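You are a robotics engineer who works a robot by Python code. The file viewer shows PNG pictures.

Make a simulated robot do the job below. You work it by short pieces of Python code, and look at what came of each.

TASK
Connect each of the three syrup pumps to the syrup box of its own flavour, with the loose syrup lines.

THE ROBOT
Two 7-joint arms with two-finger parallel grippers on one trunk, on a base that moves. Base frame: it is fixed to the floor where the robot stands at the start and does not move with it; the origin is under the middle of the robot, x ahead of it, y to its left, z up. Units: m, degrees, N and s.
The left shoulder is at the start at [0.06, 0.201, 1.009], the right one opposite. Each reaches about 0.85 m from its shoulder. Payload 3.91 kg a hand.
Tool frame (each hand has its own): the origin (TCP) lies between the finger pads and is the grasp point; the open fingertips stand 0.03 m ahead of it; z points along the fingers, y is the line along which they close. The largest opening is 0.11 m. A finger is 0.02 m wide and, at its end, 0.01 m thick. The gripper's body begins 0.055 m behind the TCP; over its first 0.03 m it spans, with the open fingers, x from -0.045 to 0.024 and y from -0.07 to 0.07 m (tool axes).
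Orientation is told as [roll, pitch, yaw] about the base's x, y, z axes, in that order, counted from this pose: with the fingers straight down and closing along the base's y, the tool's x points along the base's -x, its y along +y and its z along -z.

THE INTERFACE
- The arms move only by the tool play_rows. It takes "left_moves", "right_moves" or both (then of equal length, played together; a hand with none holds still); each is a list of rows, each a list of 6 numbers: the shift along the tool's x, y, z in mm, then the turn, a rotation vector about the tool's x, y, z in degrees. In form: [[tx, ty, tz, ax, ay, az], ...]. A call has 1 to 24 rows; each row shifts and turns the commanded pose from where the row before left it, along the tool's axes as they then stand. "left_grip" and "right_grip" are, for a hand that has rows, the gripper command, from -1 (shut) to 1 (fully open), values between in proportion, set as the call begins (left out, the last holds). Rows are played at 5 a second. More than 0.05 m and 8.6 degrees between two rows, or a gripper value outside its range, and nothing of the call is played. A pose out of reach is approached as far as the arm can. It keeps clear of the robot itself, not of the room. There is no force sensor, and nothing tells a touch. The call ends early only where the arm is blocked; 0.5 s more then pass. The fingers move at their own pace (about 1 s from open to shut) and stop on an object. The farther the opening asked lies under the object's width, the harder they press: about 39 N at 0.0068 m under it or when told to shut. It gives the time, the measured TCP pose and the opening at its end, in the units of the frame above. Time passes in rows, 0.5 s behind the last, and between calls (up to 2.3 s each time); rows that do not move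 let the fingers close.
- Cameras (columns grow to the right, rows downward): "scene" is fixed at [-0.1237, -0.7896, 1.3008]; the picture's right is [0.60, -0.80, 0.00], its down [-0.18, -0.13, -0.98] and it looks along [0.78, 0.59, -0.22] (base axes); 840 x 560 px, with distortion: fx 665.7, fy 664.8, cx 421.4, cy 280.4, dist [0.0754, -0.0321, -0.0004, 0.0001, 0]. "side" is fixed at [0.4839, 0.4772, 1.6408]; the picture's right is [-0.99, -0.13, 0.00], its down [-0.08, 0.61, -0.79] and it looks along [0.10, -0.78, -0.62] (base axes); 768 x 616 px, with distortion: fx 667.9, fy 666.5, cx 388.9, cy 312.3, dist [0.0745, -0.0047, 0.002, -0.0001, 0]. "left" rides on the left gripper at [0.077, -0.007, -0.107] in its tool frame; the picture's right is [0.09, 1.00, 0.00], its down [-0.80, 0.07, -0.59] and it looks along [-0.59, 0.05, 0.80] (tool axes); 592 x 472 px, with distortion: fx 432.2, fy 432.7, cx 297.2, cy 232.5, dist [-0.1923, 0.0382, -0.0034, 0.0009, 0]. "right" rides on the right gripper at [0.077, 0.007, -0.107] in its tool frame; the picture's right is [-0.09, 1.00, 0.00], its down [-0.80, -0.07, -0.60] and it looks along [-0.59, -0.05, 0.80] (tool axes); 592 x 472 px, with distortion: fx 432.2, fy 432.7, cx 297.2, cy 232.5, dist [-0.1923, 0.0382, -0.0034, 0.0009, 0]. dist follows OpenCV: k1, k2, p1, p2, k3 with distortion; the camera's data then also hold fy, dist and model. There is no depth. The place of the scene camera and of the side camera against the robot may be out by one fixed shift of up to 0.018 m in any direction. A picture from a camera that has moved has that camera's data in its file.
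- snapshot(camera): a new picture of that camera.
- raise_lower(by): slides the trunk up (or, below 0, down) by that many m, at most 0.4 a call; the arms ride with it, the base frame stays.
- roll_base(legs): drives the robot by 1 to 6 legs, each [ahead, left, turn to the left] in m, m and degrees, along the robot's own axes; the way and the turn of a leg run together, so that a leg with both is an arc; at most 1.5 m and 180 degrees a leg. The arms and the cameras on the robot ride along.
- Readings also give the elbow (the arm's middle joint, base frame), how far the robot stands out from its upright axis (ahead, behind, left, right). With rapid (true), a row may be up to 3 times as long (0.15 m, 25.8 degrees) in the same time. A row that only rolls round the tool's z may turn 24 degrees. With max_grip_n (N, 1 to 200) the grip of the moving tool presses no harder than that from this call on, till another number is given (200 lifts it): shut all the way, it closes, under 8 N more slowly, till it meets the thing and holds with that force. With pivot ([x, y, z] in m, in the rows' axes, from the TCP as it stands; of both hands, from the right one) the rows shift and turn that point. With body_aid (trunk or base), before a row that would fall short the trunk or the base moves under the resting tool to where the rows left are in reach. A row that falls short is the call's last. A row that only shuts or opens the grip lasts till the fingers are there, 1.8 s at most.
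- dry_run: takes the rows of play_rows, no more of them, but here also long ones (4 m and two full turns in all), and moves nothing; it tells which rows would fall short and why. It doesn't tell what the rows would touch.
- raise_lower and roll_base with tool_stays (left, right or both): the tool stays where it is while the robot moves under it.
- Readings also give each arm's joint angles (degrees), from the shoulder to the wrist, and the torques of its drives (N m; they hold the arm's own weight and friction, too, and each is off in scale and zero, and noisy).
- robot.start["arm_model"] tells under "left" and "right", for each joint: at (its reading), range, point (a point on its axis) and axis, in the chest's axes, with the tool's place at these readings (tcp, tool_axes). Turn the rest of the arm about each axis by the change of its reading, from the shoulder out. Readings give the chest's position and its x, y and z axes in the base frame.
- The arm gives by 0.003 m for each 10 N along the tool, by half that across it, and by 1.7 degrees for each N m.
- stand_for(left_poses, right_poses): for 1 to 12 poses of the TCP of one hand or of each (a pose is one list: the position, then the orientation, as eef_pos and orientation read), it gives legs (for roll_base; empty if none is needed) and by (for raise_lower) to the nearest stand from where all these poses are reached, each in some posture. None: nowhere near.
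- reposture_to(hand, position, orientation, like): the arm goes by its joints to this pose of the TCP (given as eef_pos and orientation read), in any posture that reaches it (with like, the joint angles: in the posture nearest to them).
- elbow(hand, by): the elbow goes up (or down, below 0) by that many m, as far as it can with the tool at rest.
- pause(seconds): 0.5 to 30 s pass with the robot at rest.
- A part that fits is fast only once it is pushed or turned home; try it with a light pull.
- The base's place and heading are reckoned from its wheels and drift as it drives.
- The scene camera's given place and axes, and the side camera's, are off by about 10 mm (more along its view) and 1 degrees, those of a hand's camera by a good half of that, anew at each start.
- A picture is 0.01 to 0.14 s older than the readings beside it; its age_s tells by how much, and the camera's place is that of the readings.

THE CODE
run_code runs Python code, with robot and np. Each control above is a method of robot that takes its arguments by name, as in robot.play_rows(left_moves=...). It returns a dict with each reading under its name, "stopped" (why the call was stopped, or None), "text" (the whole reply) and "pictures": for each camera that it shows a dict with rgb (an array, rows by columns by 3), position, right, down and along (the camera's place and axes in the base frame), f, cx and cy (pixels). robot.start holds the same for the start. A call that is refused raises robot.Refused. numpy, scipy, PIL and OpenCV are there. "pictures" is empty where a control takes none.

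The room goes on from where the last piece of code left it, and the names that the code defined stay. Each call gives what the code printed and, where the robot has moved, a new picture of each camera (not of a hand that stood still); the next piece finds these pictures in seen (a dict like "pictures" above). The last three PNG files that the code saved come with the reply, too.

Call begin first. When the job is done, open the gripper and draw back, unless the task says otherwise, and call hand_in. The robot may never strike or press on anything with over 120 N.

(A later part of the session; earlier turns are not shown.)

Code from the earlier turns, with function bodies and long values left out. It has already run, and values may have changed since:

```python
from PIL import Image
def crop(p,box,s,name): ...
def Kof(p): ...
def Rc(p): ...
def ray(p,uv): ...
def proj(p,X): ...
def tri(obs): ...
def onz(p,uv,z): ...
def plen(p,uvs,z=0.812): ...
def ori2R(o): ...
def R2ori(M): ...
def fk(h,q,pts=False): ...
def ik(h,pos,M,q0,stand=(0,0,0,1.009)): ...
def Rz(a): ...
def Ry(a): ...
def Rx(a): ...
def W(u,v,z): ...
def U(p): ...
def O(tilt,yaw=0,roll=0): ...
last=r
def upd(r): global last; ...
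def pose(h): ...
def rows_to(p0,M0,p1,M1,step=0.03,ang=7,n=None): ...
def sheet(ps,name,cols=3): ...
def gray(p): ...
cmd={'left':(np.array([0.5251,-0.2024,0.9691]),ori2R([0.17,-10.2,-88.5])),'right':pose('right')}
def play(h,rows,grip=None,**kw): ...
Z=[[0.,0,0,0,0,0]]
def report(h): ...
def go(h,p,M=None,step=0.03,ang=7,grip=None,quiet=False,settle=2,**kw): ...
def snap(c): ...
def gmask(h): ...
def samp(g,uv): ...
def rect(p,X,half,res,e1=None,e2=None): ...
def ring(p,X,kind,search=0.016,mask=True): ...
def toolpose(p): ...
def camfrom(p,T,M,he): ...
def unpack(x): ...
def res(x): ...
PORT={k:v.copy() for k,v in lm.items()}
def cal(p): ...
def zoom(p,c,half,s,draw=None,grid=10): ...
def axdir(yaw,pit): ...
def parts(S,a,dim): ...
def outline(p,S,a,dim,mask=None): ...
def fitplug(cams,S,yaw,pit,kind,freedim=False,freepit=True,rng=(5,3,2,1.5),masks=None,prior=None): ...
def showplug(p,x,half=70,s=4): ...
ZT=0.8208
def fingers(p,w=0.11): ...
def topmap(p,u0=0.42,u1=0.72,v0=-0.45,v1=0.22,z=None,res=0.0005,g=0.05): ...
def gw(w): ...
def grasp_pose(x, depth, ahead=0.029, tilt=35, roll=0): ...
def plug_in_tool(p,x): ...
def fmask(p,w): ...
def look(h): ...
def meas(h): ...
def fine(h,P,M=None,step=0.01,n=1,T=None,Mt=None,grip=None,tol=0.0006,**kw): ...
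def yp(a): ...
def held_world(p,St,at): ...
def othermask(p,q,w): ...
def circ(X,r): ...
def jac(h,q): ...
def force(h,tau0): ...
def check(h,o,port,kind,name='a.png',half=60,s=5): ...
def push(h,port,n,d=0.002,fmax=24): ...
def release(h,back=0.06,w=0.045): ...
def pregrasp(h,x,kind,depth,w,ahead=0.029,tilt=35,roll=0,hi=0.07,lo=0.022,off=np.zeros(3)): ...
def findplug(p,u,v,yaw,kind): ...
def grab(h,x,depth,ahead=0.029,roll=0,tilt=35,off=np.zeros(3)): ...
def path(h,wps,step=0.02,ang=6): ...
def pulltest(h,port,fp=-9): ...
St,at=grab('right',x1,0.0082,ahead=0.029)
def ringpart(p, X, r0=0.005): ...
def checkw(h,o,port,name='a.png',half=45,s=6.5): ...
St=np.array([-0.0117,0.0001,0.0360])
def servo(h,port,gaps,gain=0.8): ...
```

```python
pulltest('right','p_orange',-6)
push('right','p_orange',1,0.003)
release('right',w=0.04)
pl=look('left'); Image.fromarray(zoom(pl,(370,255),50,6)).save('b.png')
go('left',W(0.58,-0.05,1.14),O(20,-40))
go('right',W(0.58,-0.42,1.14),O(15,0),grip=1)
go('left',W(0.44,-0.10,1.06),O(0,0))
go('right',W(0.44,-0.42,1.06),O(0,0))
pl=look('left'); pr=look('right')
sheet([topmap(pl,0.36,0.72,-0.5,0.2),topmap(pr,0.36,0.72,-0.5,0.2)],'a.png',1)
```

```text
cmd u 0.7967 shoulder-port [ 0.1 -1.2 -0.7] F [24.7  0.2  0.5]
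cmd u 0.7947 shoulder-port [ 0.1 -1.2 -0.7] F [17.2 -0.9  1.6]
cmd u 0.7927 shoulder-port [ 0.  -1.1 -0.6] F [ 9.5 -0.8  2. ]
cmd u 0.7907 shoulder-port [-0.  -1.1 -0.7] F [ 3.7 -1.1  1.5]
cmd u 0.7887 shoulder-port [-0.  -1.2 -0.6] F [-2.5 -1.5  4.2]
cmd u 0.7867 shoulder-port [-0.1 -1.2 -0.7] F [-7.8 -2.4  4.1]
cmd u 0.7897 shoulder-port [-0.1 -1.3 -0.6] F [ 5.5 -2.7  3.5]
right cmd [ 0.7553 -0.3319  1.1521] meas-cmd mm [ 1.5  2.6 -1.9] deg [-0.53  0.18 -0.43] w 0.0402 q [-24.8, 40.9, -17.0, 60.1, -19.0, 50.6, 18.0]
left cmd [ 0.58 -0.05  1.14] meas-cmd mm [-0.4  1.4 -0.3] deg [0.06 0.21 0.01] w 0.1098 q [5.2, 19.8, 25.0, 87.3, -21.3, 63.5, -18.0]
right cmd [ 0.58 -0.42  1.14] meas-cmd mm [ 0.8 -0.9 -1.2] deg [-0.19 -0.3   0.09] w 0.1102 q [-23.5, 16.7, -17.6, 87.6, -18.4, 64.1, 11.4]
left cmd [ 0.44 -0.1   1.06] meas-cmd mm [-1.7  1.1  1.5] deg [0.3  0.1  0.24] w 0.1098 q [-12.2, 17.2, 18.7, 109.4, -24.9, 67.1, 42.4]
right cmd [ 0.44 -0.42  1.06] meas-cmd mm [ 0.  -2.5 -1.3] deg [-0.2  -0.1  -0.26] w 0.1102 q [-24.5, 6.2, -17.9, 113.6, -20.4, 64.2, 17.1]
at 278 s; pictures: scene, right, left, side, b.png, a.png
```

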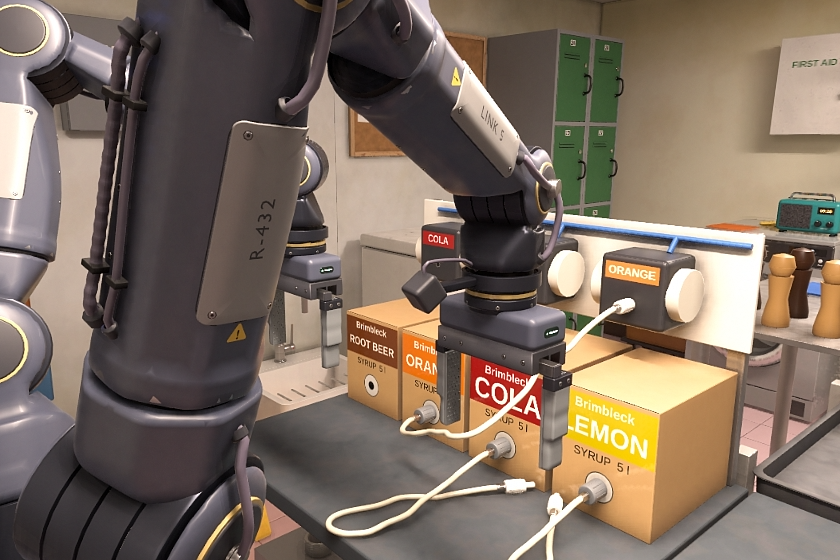

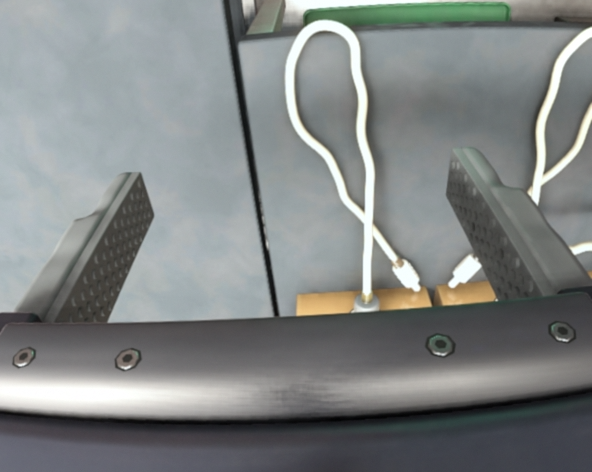

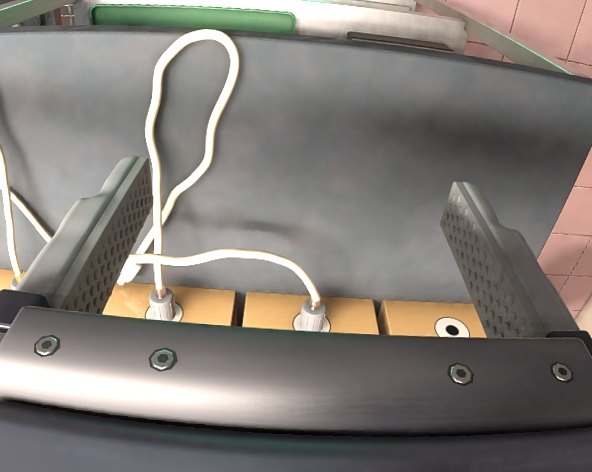

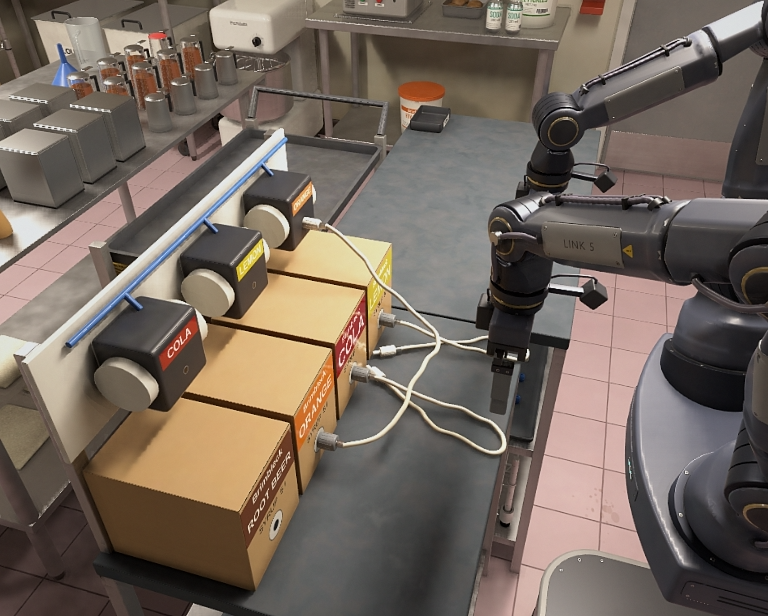

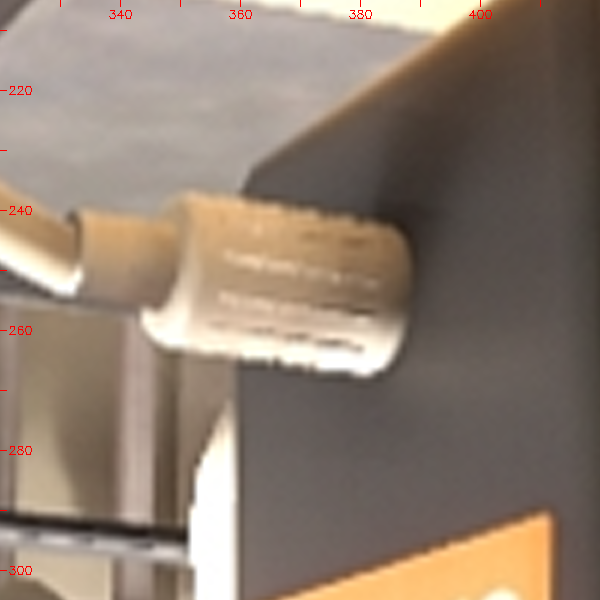

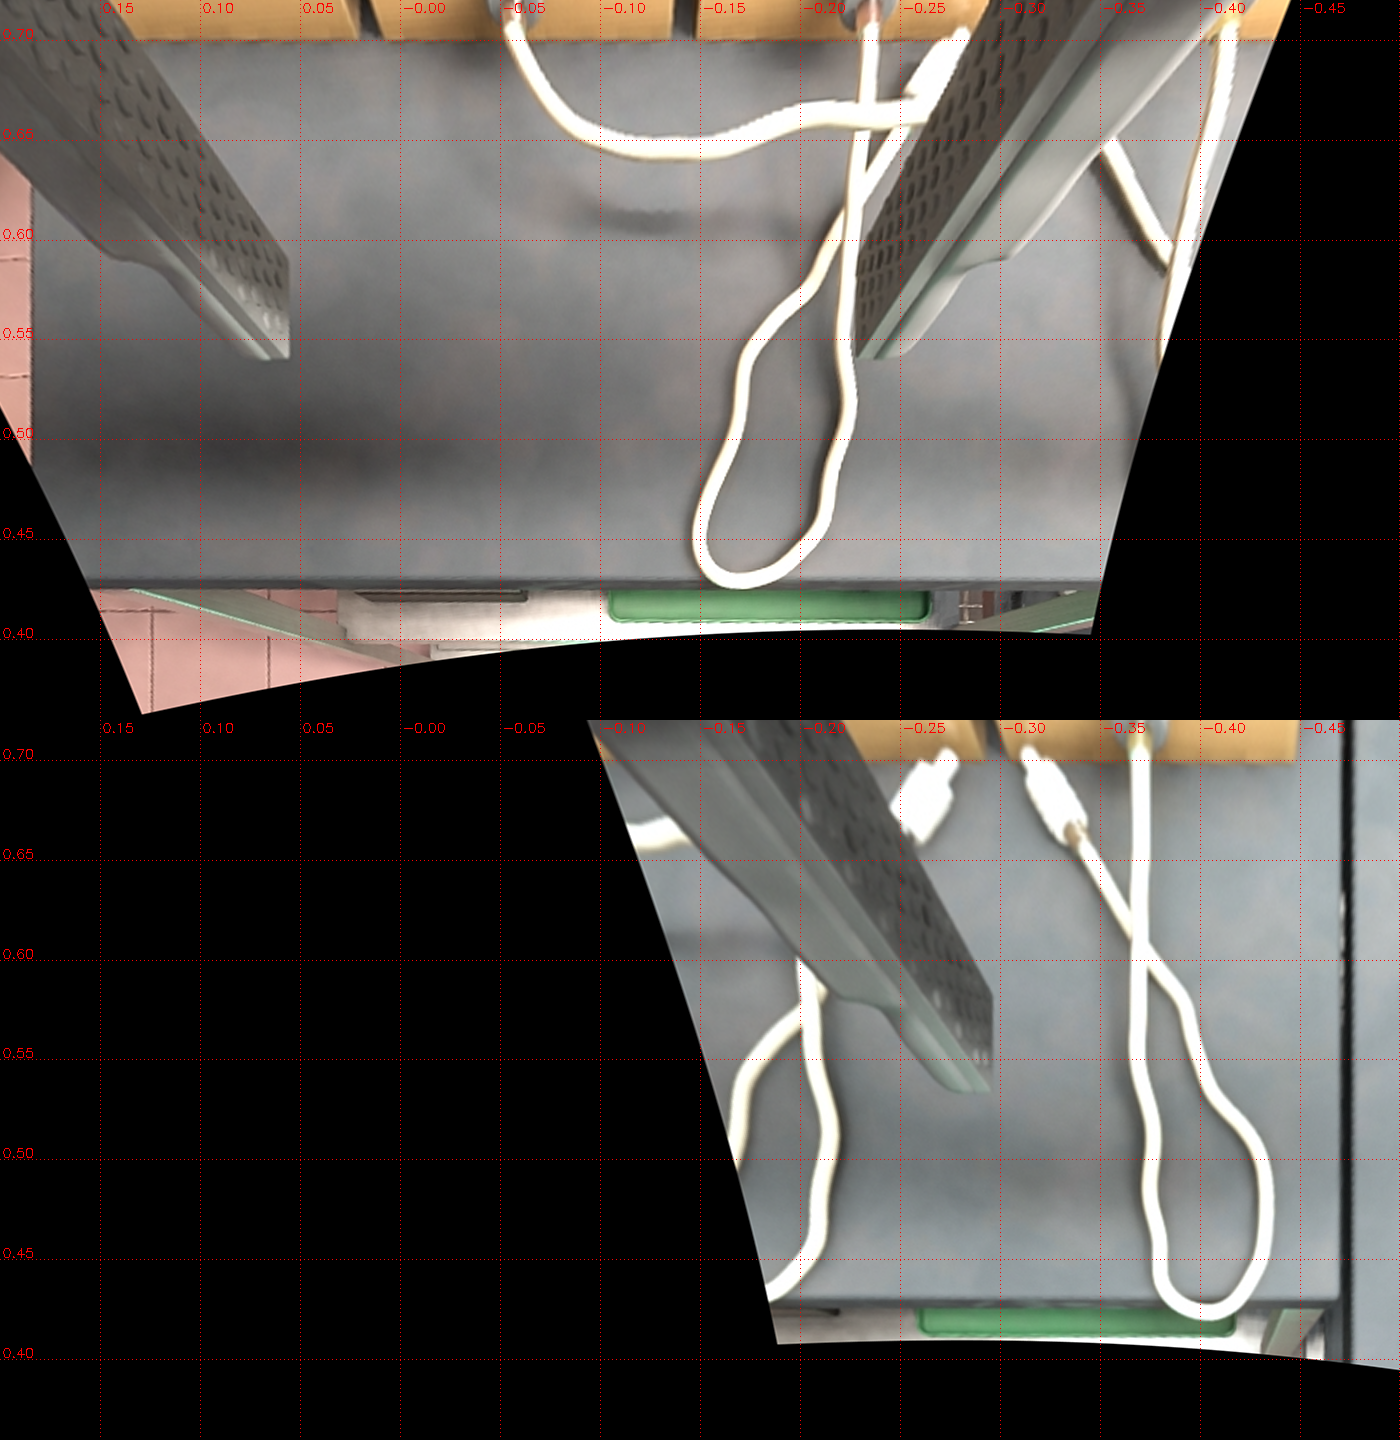

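```python
Mh=O(0,-4); hp=W(0.523,-0.171,ZT+0.0310)
go('left',W(0.50,-0.165,0.93),Mh,grip=gw(0.026))
p=fine('left',hp+[0,0,0.02],Mh,step=0.02)
Image.fromarray(zoom(p,(297,170),110,3,fingers(p,p['w'])+[(np.array([W(0.513,-0.170,ZT+0.0035),W(0.533,-0.172,ZT+0.0035)]),(255,0,0))])).save('a.png')
```

```text
left cmd [ 0.5   -0.165  0.93 ] meas-cmd mm [ 0.8 -1.1 -1.2] deg [-0.09  0.11  0.34] w 0.0259 q [-15.2, 43.7, 14.3, 101.8, -36.3, 51.3, 49.0]
left at [ 0.5222 -0.1701  0.8732] err [-0.8  0.9  1.4] [ 0.3  -0.09 -0.03] w 0.0259
at 282 s; pictures: scene, left, side, a.png
```

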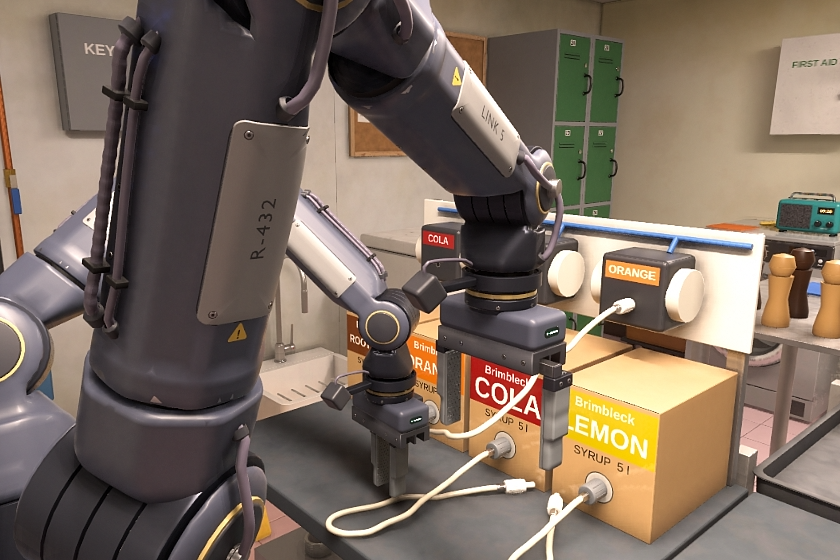

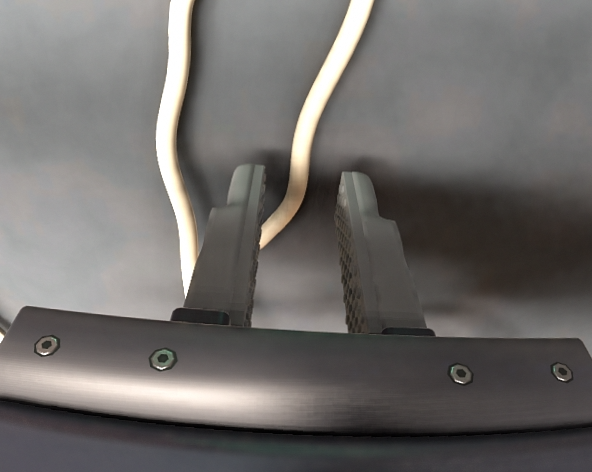

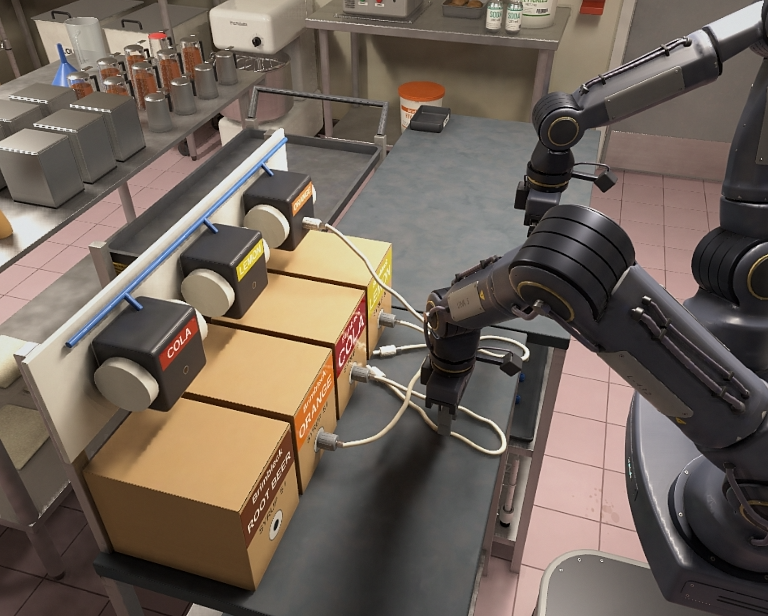

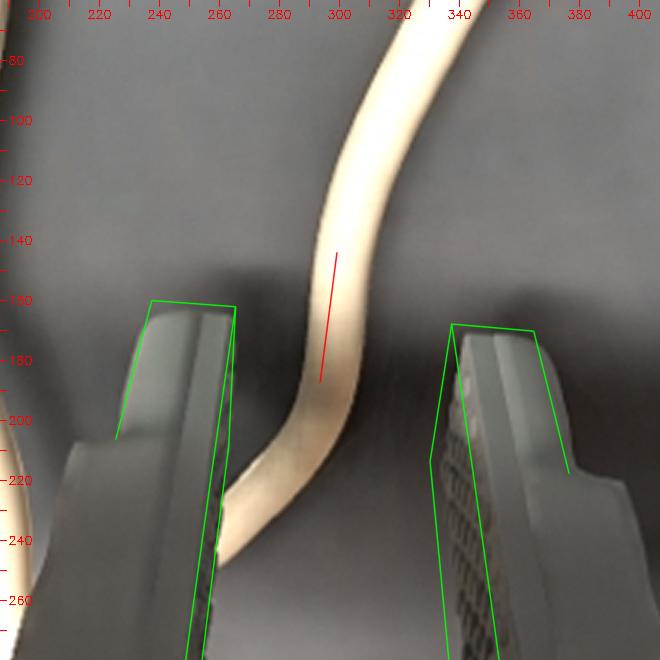

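```python
hp=W(0.522,-0.1705,ZT+0.0302)
p=fine('left',hp+[0,0,0.005],Mh)
p=fine('left',hp,Mh,step=0.003)
play('left',Z*6,grip=-1,max_grip_n=10); report('left')
z=U(cmd['left'][0])[2]+0.003
path('left',[(W(0.515,-0.168,z),O(0,-4)),(W(0.48,-0.15,z),O(0,5)),(W(0.47,-0.125,z),O(0,35))],step=0.008,ang=4)
```

```text
left at [ 0.5216 -0.171   0.8558] err [-0.4 -0.5 -0.2] [-0.41  0.01 -0.12] w 0.0259
left at [ 0.5228 -0.1703  0.8518] err [0.8 0.2 0.8] [-0.02 -0.29 -0.13] w 0.0259
left cmd [ 0.5227 -0.1696  0.8512] meas-cmd mm [ 0.9 -1.2  1.8] deg [-0.1   0.17 -0.06] w 0.0069 q [-14.9, 55.3, 9.5, 97.2, -40.7, 43.3, 49.7]
left cmd [ 0.47   -0.125   0.8542] meas-cmd mm [ 1.9 -0.4  1. ] deg [0.19 0.25 0.14] w 0.0069 q [-20.4, 47.4, -2.0, 111.9, -34.2, 32.3, 84.1]
at 290 s; pictures: scene, left, side
```

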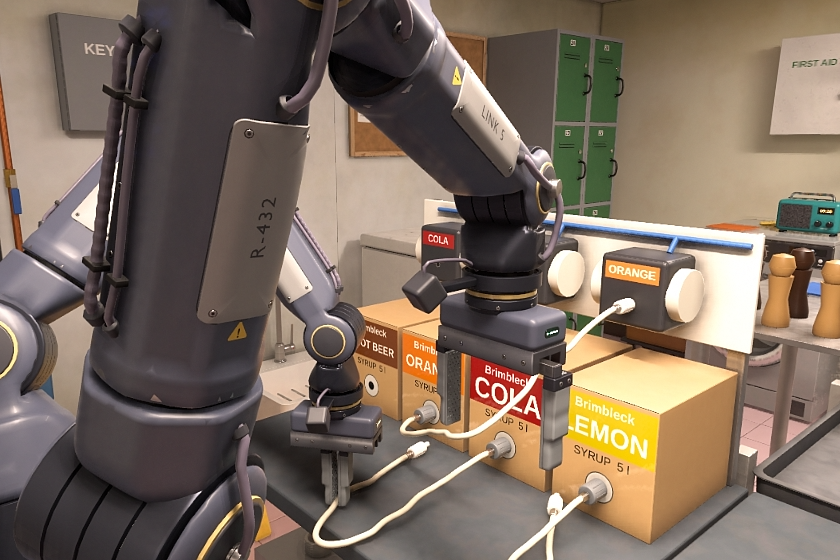

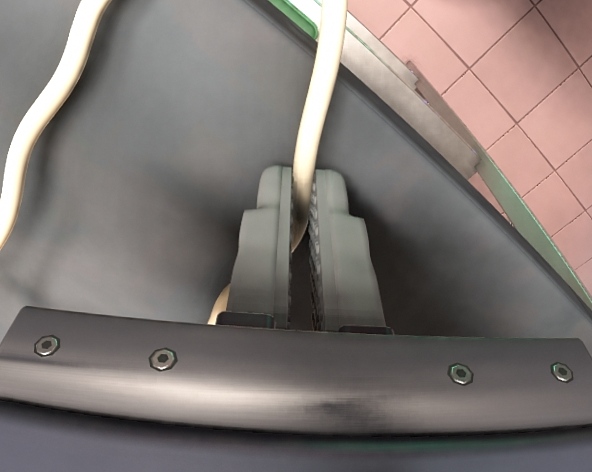

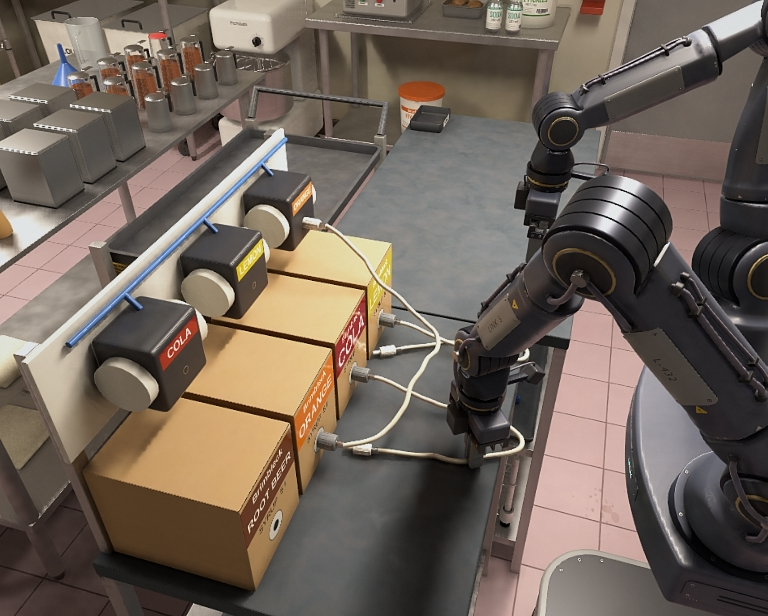

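```python
path('left',[(W(0.475,-0.085,z),O(0,62))],step=0.008,ang=4)
go('left',W(0.475,-0.085,z-0.003),step=0.003,quiet=True)
play('left',Z*4,grip=gw(0.025),max_grip_n=200)
go('left',W(0.475,-0.085,0.93),step=0.02)
go('left',W(0.50,-0.04,0.98),O(15,35),grip=1)
pl=look('left')
sheet([topmap(pl,0.36,0.72,-0.5,0.2)],'a.png',1)
```

```text
left cmd [ 0.475  -0.085   0.8542] meas-cmd mm [ 0.3  0.2 -0.2] deg [-0.09  0.05 -0.06] w 0.0069 q [-19.8, 45.0, -8.8, 113.5, -27.7, 29.4, 99.6]
left cmd [ 0.475 -0.085  0.93 ] meas-cmd mm [-1.  -2.1  0.6] deg [-0.04  0.14 -0.16] w 0.0251 q [-22.0, 33.6, -6.2, 112.7, -23.7, 42.3, 96.6]
left cmd [ 0.5  -0.04  0.98] meas-cmd mm [1.2 1.4 1. ] deg [0.16 0.11 0.09] w 0.1098 q [-24.5, 25.0, -8.4, 114.9, -41.2, 43.9, 80.2]
at 297 s; pictures: scene, left, side, a.png
```

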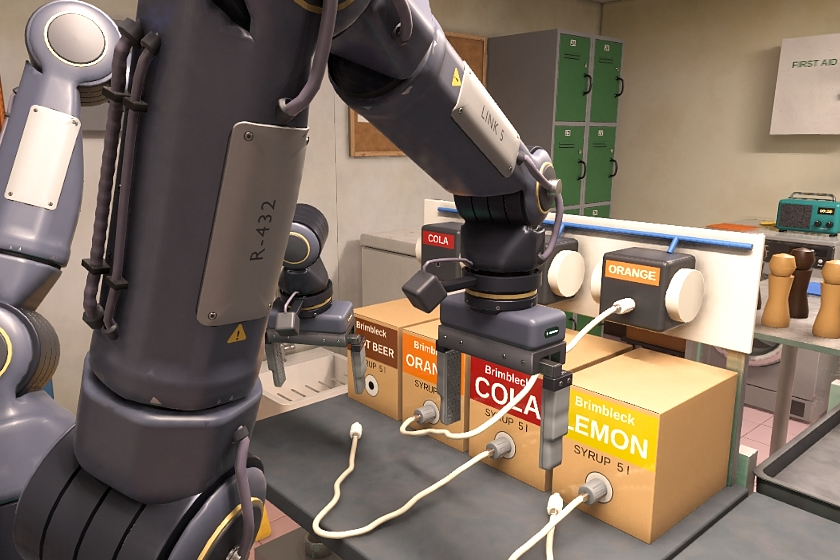

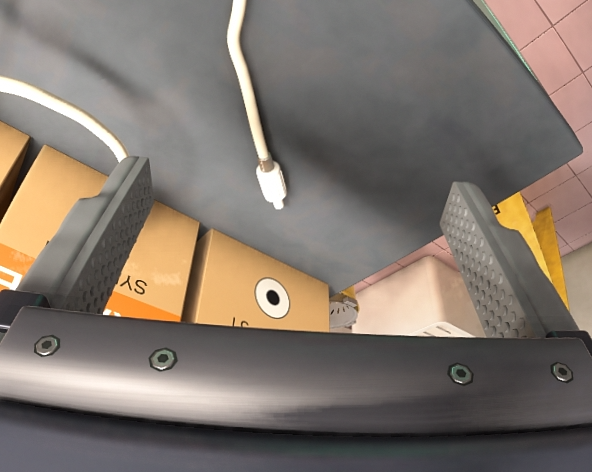

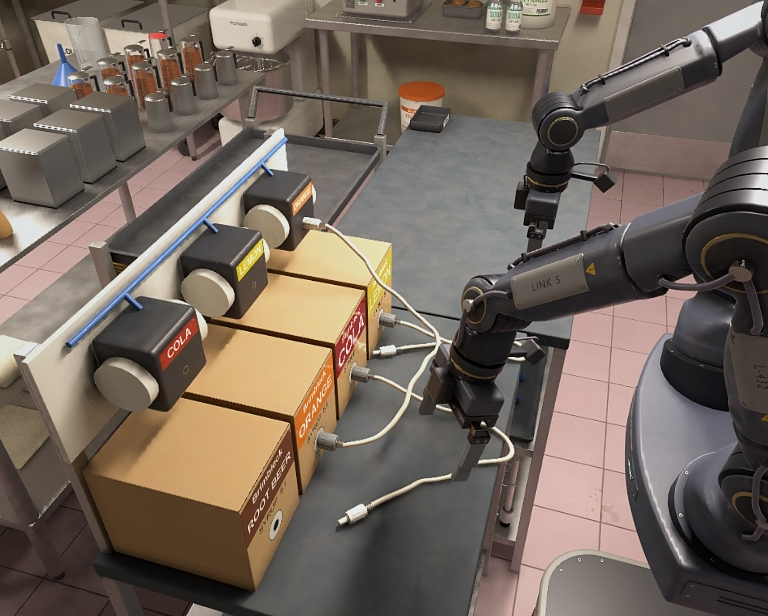

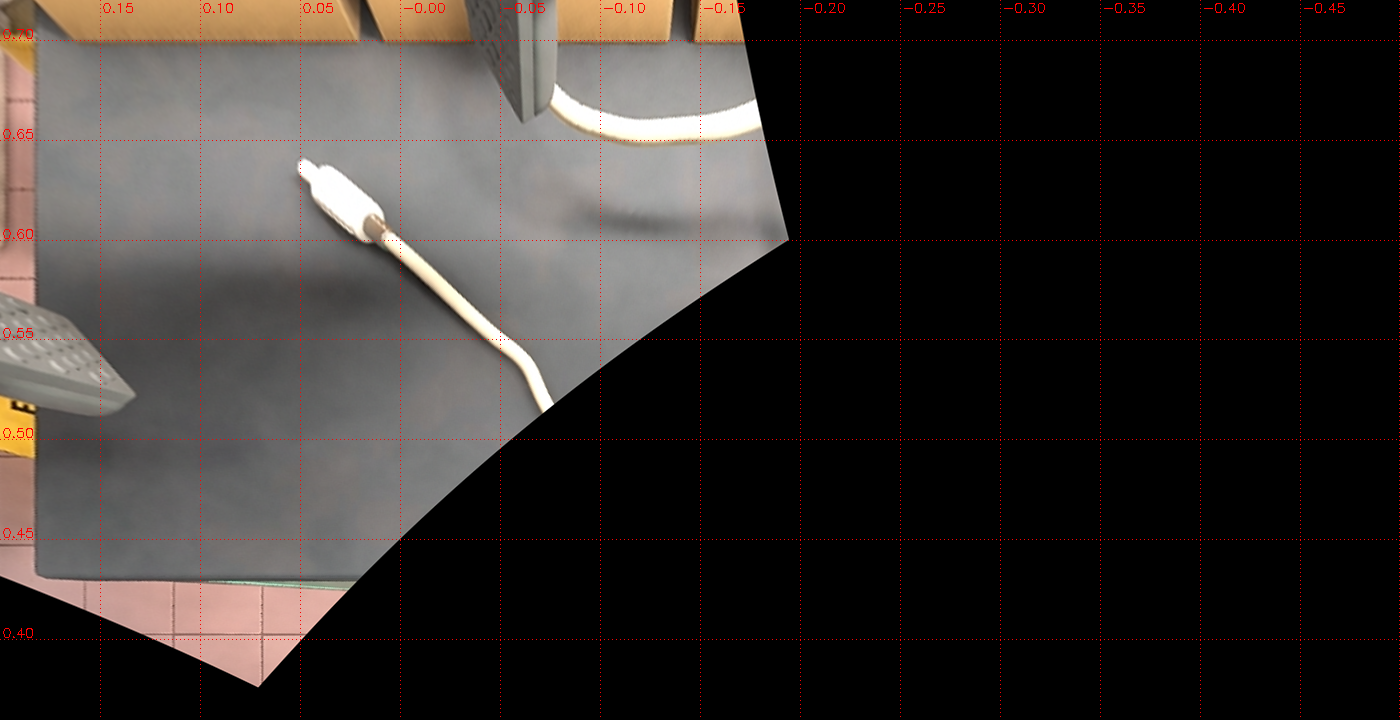

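```python
xAw=findplug(pl,0.625,0.035,47,'w'); Image.fromarray(showplug(pl,xAw)).save('b.png')
x1=pregrasp('left',xAw,'w',0.008,0.032,ahead=0.029)
```

```text
w shoulder [0.622  0.0334 0.8299] yaw,pit [49.7  0. ] dim [ 9.2 28.   4.  15. ] med 0.21 84
left cmd [0.6032 0.0113 0.9222] meas-cmd mm [-0.3  0.8  1.3] deg [ 0.02 -0.13 -0.06] w 0.0321 q [-30.6, 46.8, -25.5, 103.1, -63.1, 35.6, 113.3]
left at [0.605  0.0095 0.8746] err [ 1.8 -1.8  0.4] [ 0.01 -0.07  0.04] w 0.0321
w shoulder [0.6212 0.033  0.8299] yaw,pit [49.5  0. ] dim [ 9.2 28.   4.  15. ] med 0.25 82
shift [-0.7 -0.4  0. ] -0.2
at 300 s; pictures: scene, left, side, b.png, a.png
```

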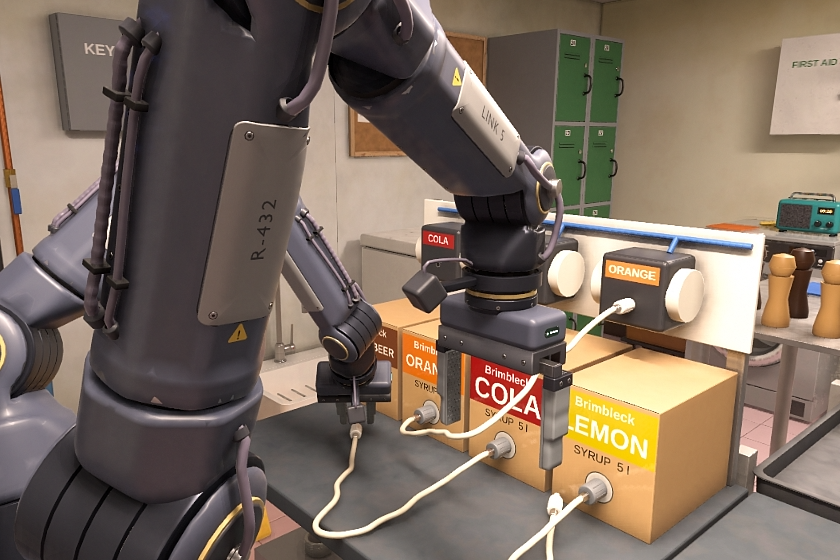

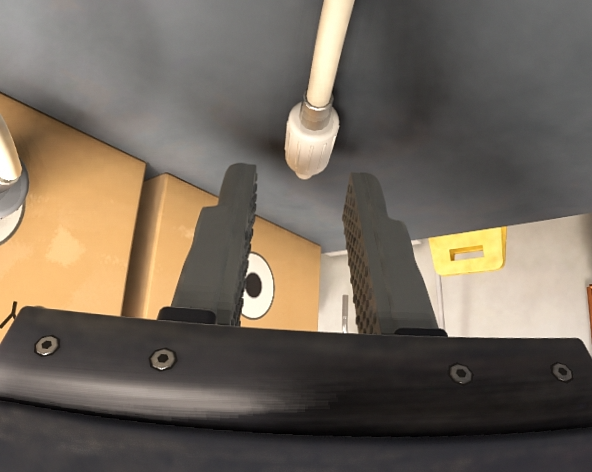

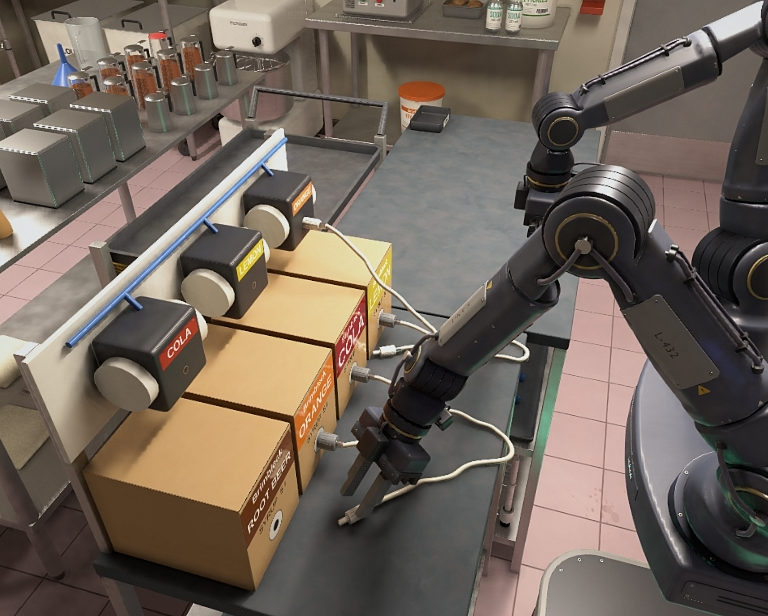

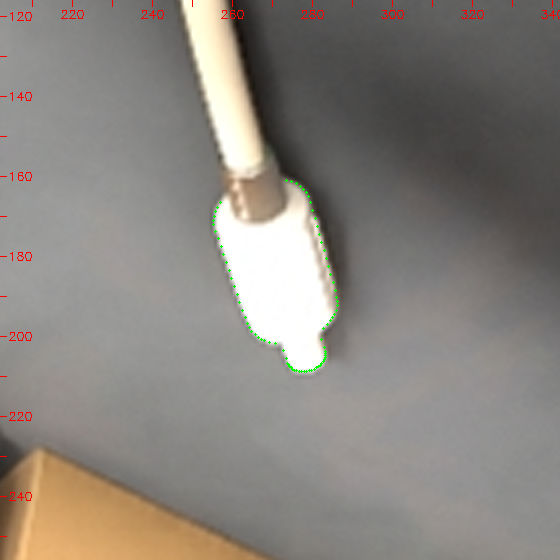

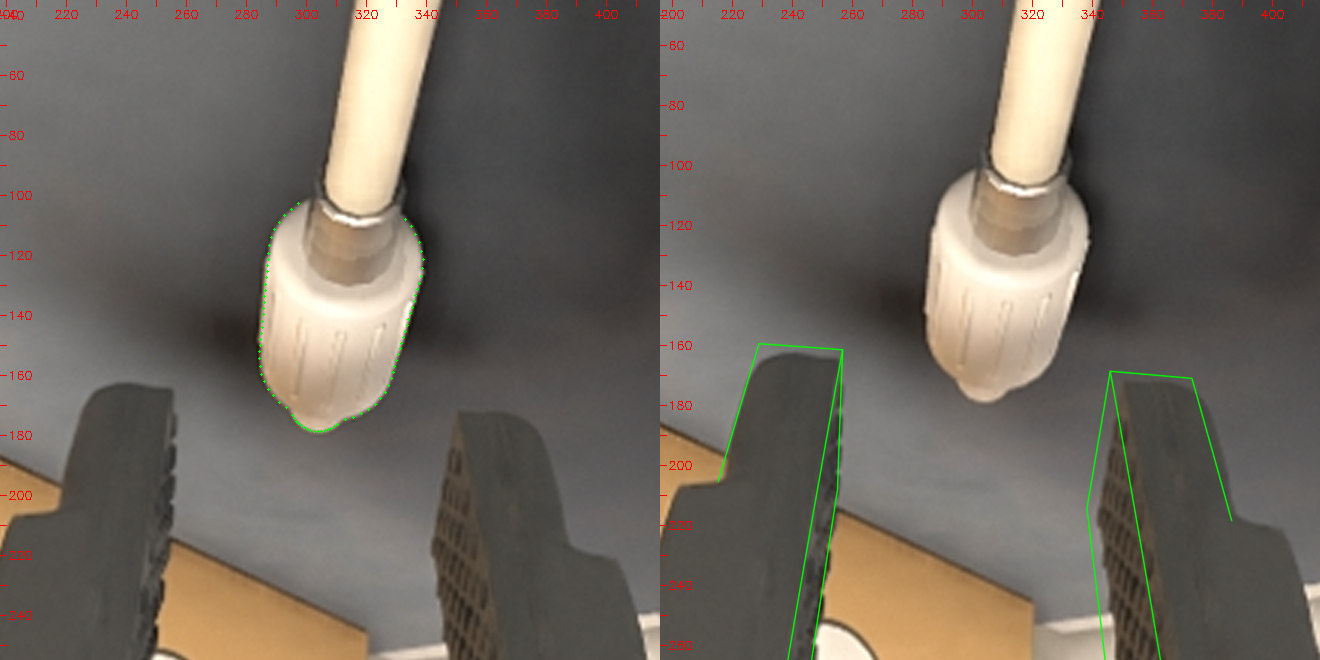

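```python
x1[:3]=(x1[:3]*2+xAw[:3])/3
St,at=grab('left',x1,0.0084,ahead=0.029)
pg=look('left')
c=cmd['left'][0]
path('left',[(c+W(-0.015,0,0.05),O(35,45)),(W(0.59,0.02,1.02),O(35,20)),(W(0.64,0.04,1.10),O(35,0))])
pl=look('left')
sheet([zoom(pg,(303,190),70,4),zoom(pl,(303,190),70,4)],'a.png',2)
```

```text
left at [0.6019 0.0122 0.8587] err [-0.8  1.1 -1.1] [-0.02 -0.05 -0.15] w 0.0321
left at [0.6025 0.0126 0.8513] err [-0.2  1.5 -0.5] [-0.   -0.01 -0.14] w 0.0321
w 0.016 in tool [-0.0108 -0.0007  0.0337] [-0.8194 -0.0058  0.5733]
left cmd [0.64 0.04 1.1 ] meas-cmd mm [ 0.8  0.3 -0.1] deg [ 0.08 -0.1   0.1 ] w 0.016 q [-4.6, 19.3, 0.1, 95.1, -34.0, 34.9, 20.4]
at 307 s; pictures: scene, left, side, a.png
```

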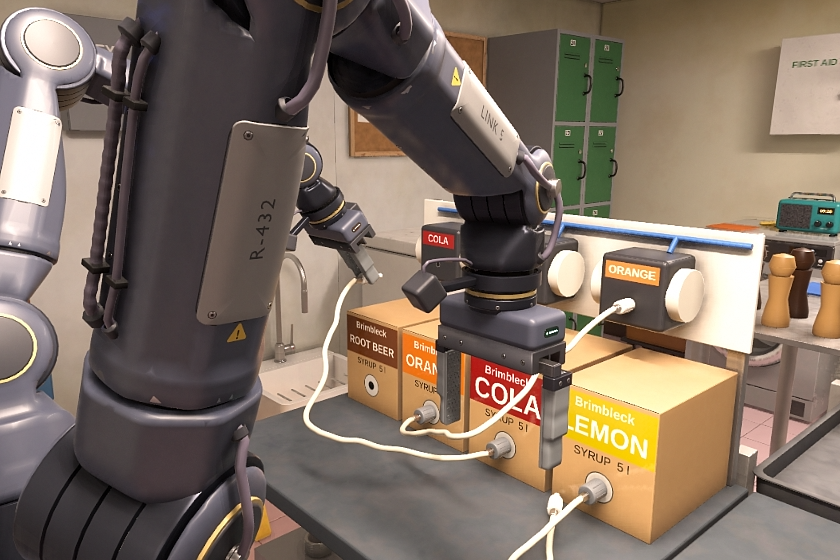

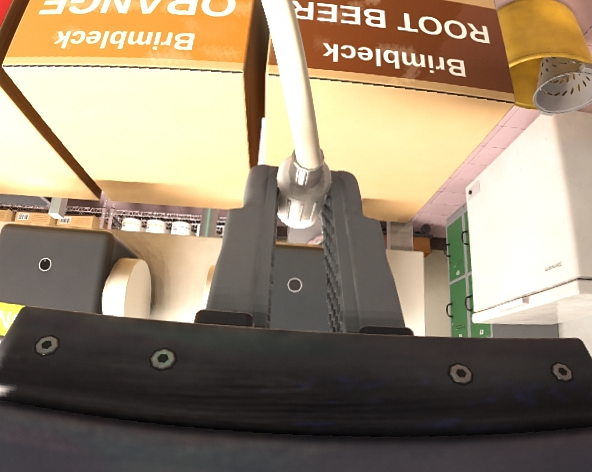

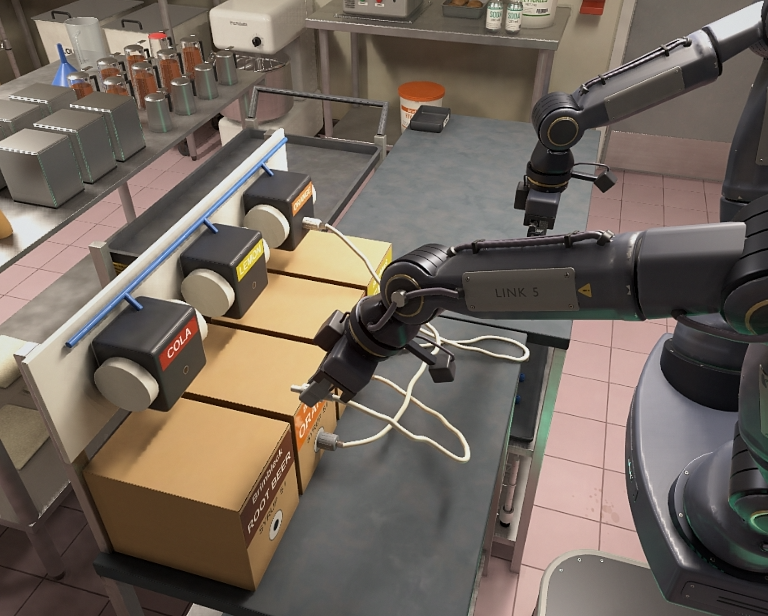

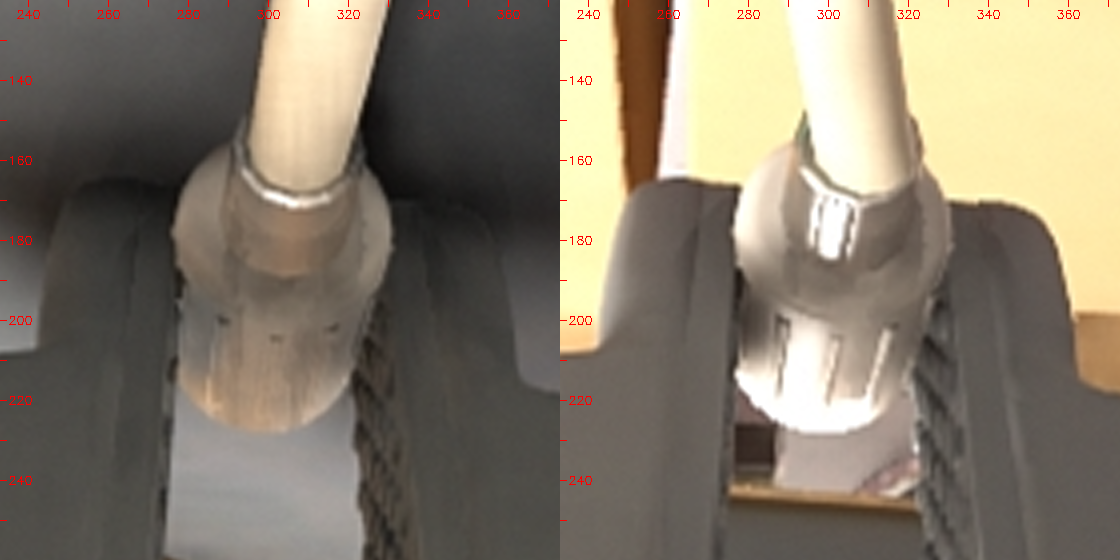

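```python
St[1]=0.0005
M=O(35); tgt=PORT['p_cola']+W(-0.03,0,0)-M@St
path('left',[(tgt+W(-0.05,0,0),M),(tgt+W(-0.008,0,0),M)])
fine('left',tgt,M)
go('right',W(0.56,-0.28,1.14),O(25,50))
go('right',W(0.70,-0.115,1.12),O(35,74))
x4,pl,pr=checkw('left','right','p_cola')
```

```text
left cmd [0.754  0.0485 1.1003] meas-cmd mm [-1.6  1.   1.9] deg [ 0.08 -0.1   0.1 ] w 0.016 q [-1.4, 37.1, 2.8, 67.0, -29.0, 43.4, 11.4]
left at [0.762  0.0474 1.0999] err [ 0.  -1.1 -0.4] [ 0.03 -0.08  0.11] w 0.016
right cmd [ 0.56 -0.28  1.14] meas-cmd mm [ 2.3  1.9 -2.6] deg [-0.36  0.19 -0.  ] w 0.1102 q [-22.8, 17.8, -3.6, 92.6, -6.3, 55.0, -29.6]
right cmd [ 0.7   -0.115  1.12 ] meas-cmd mm [ 2.   2.6 -0.7] deg [-0.41  0.03  0.08] w 0.1102 q [-20.2, 55.1, 8.6, 45.3, 1.2, 65.6, -51.2]
W shoulder [0.7887 0.0484 1.0798] yaw,pit [0.1 0.5] dim [ 9.2 28.   4.  15. ] med 0.38 65
tip-port [-16.5  -0.6   1.1] model tip-port [-15.   -0.4   0.1] in tool (array([-0.01  ,  0.0003,  0.0321]), array([-0.8234,  0.0001,  0.5674]))
ring seen (score,dv,dz): own [47.5  0.2  0.2] other [ 6.  -1.6  1.6]
at 316 s; pictures: scene, right, left, side, a.png
```

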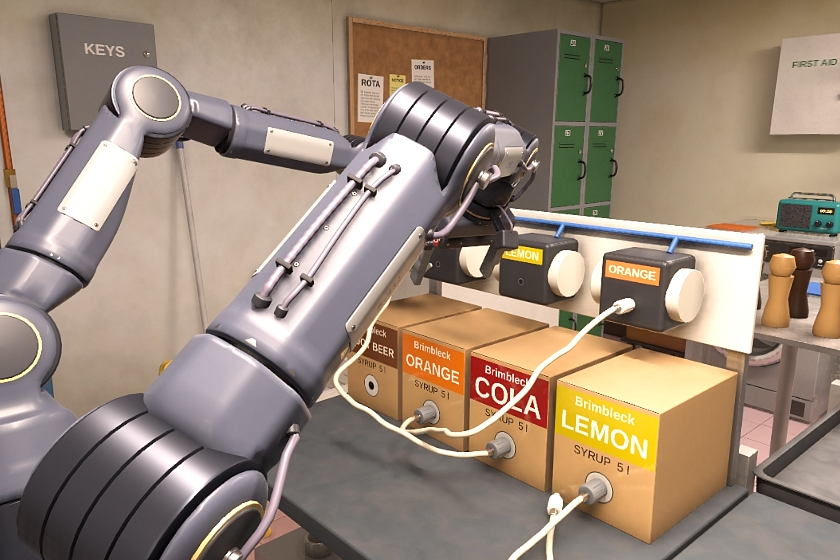

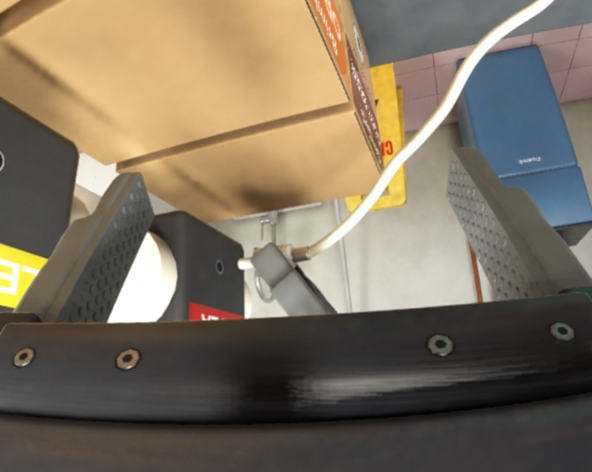

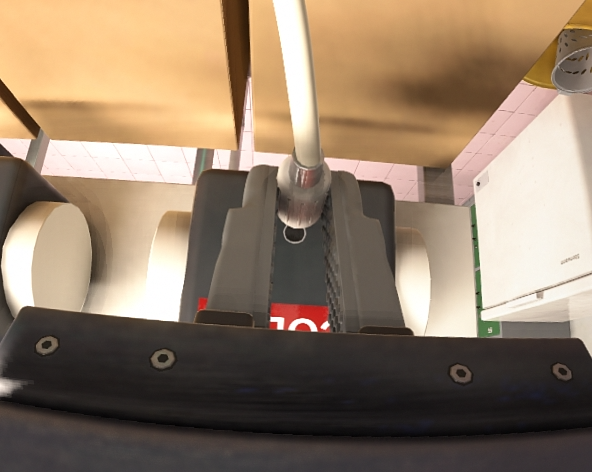

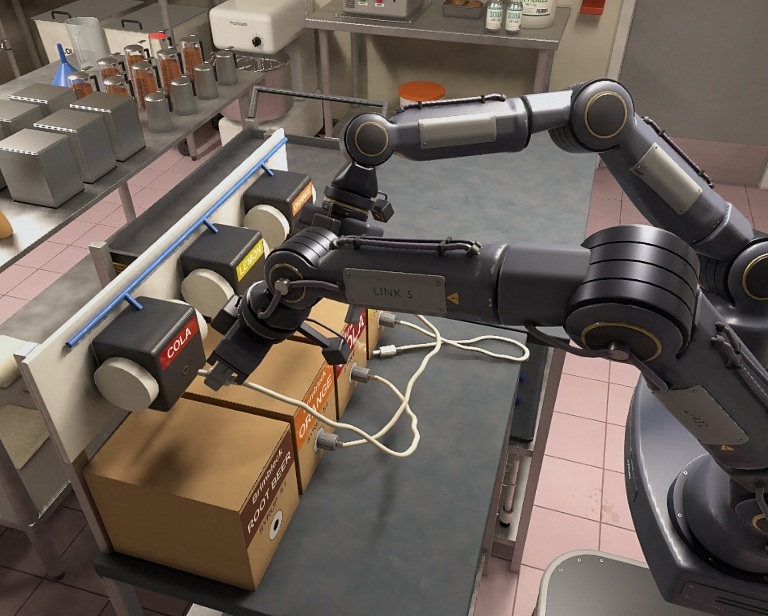

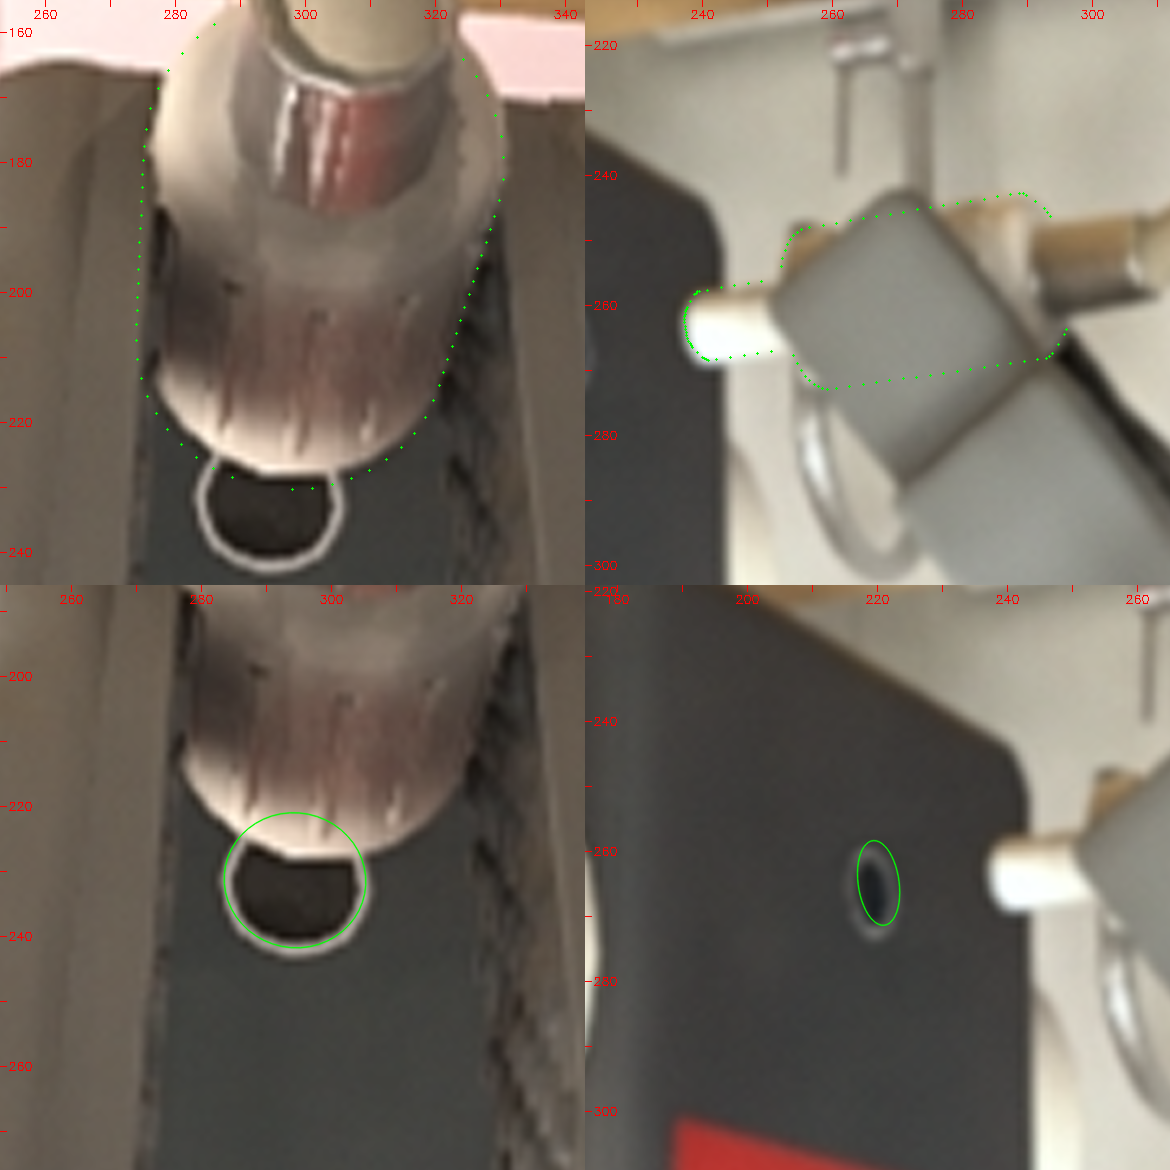

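```python
St=np.array([-0.0103,0.0006,0.0332])
servo('left','p_cola',[0.009,0.0055,0.003,0.0012],gain=0.55)
tau0=np.array(last['left_joint torques'])
push('left','p_cola',4,0.0015,fmax=9)
x4,pl,pr=checkw('left','right','p_cola')
```

```text
err [-15.7  -0.3  -0.2] ring [48.8  0.   0.4]
err [-6.9 -0.5 -0.8] ring [39.7  0.6 -0.2]
err [-6.3 -0.6  0. ] ring [34.1  0.2 -0.2]
err [-3.7 -0.5 -0.2] ring [27.1  0.   1. ]
cmd u 0.7789 shoulder-port [-14.1   0.6  -1.6] F [-0.1 -0.3 -0.3]
cmd u 0.7804 shoulder-port [-12.7   0.4  -1. ] F [-0.8 -0.1  0.3]
cmd u 0.7819 shoulder-port [-11.7   1.7  -0.8] F [2.6 0.2 0.1]
cmd u 0.7834 shoulder-port [-9.5  0.7 -1.5] F [ 2.1  0.7 -0.7]
W shoulder [0.8097 0.049  1.0776] yaw,pit [-0.1 -2.3] dim [ 9.2 28.   4.  15. ] med 0.31 48
tip-port [ 4.5 -0.1 -1.9] model tip-port [ 5.4  0.1 -1.2] in tool (array([-0.0095,  0.0004,  0.0328]), array([-0.7969, -0.0001,  0.6041]))
ring seen (score,dv,dz): own [ 7.4 -1.  -2. ] other [ 1.7 -0.2 -1.8]
at 327 s; pictures: scene, left, side, a.png
```

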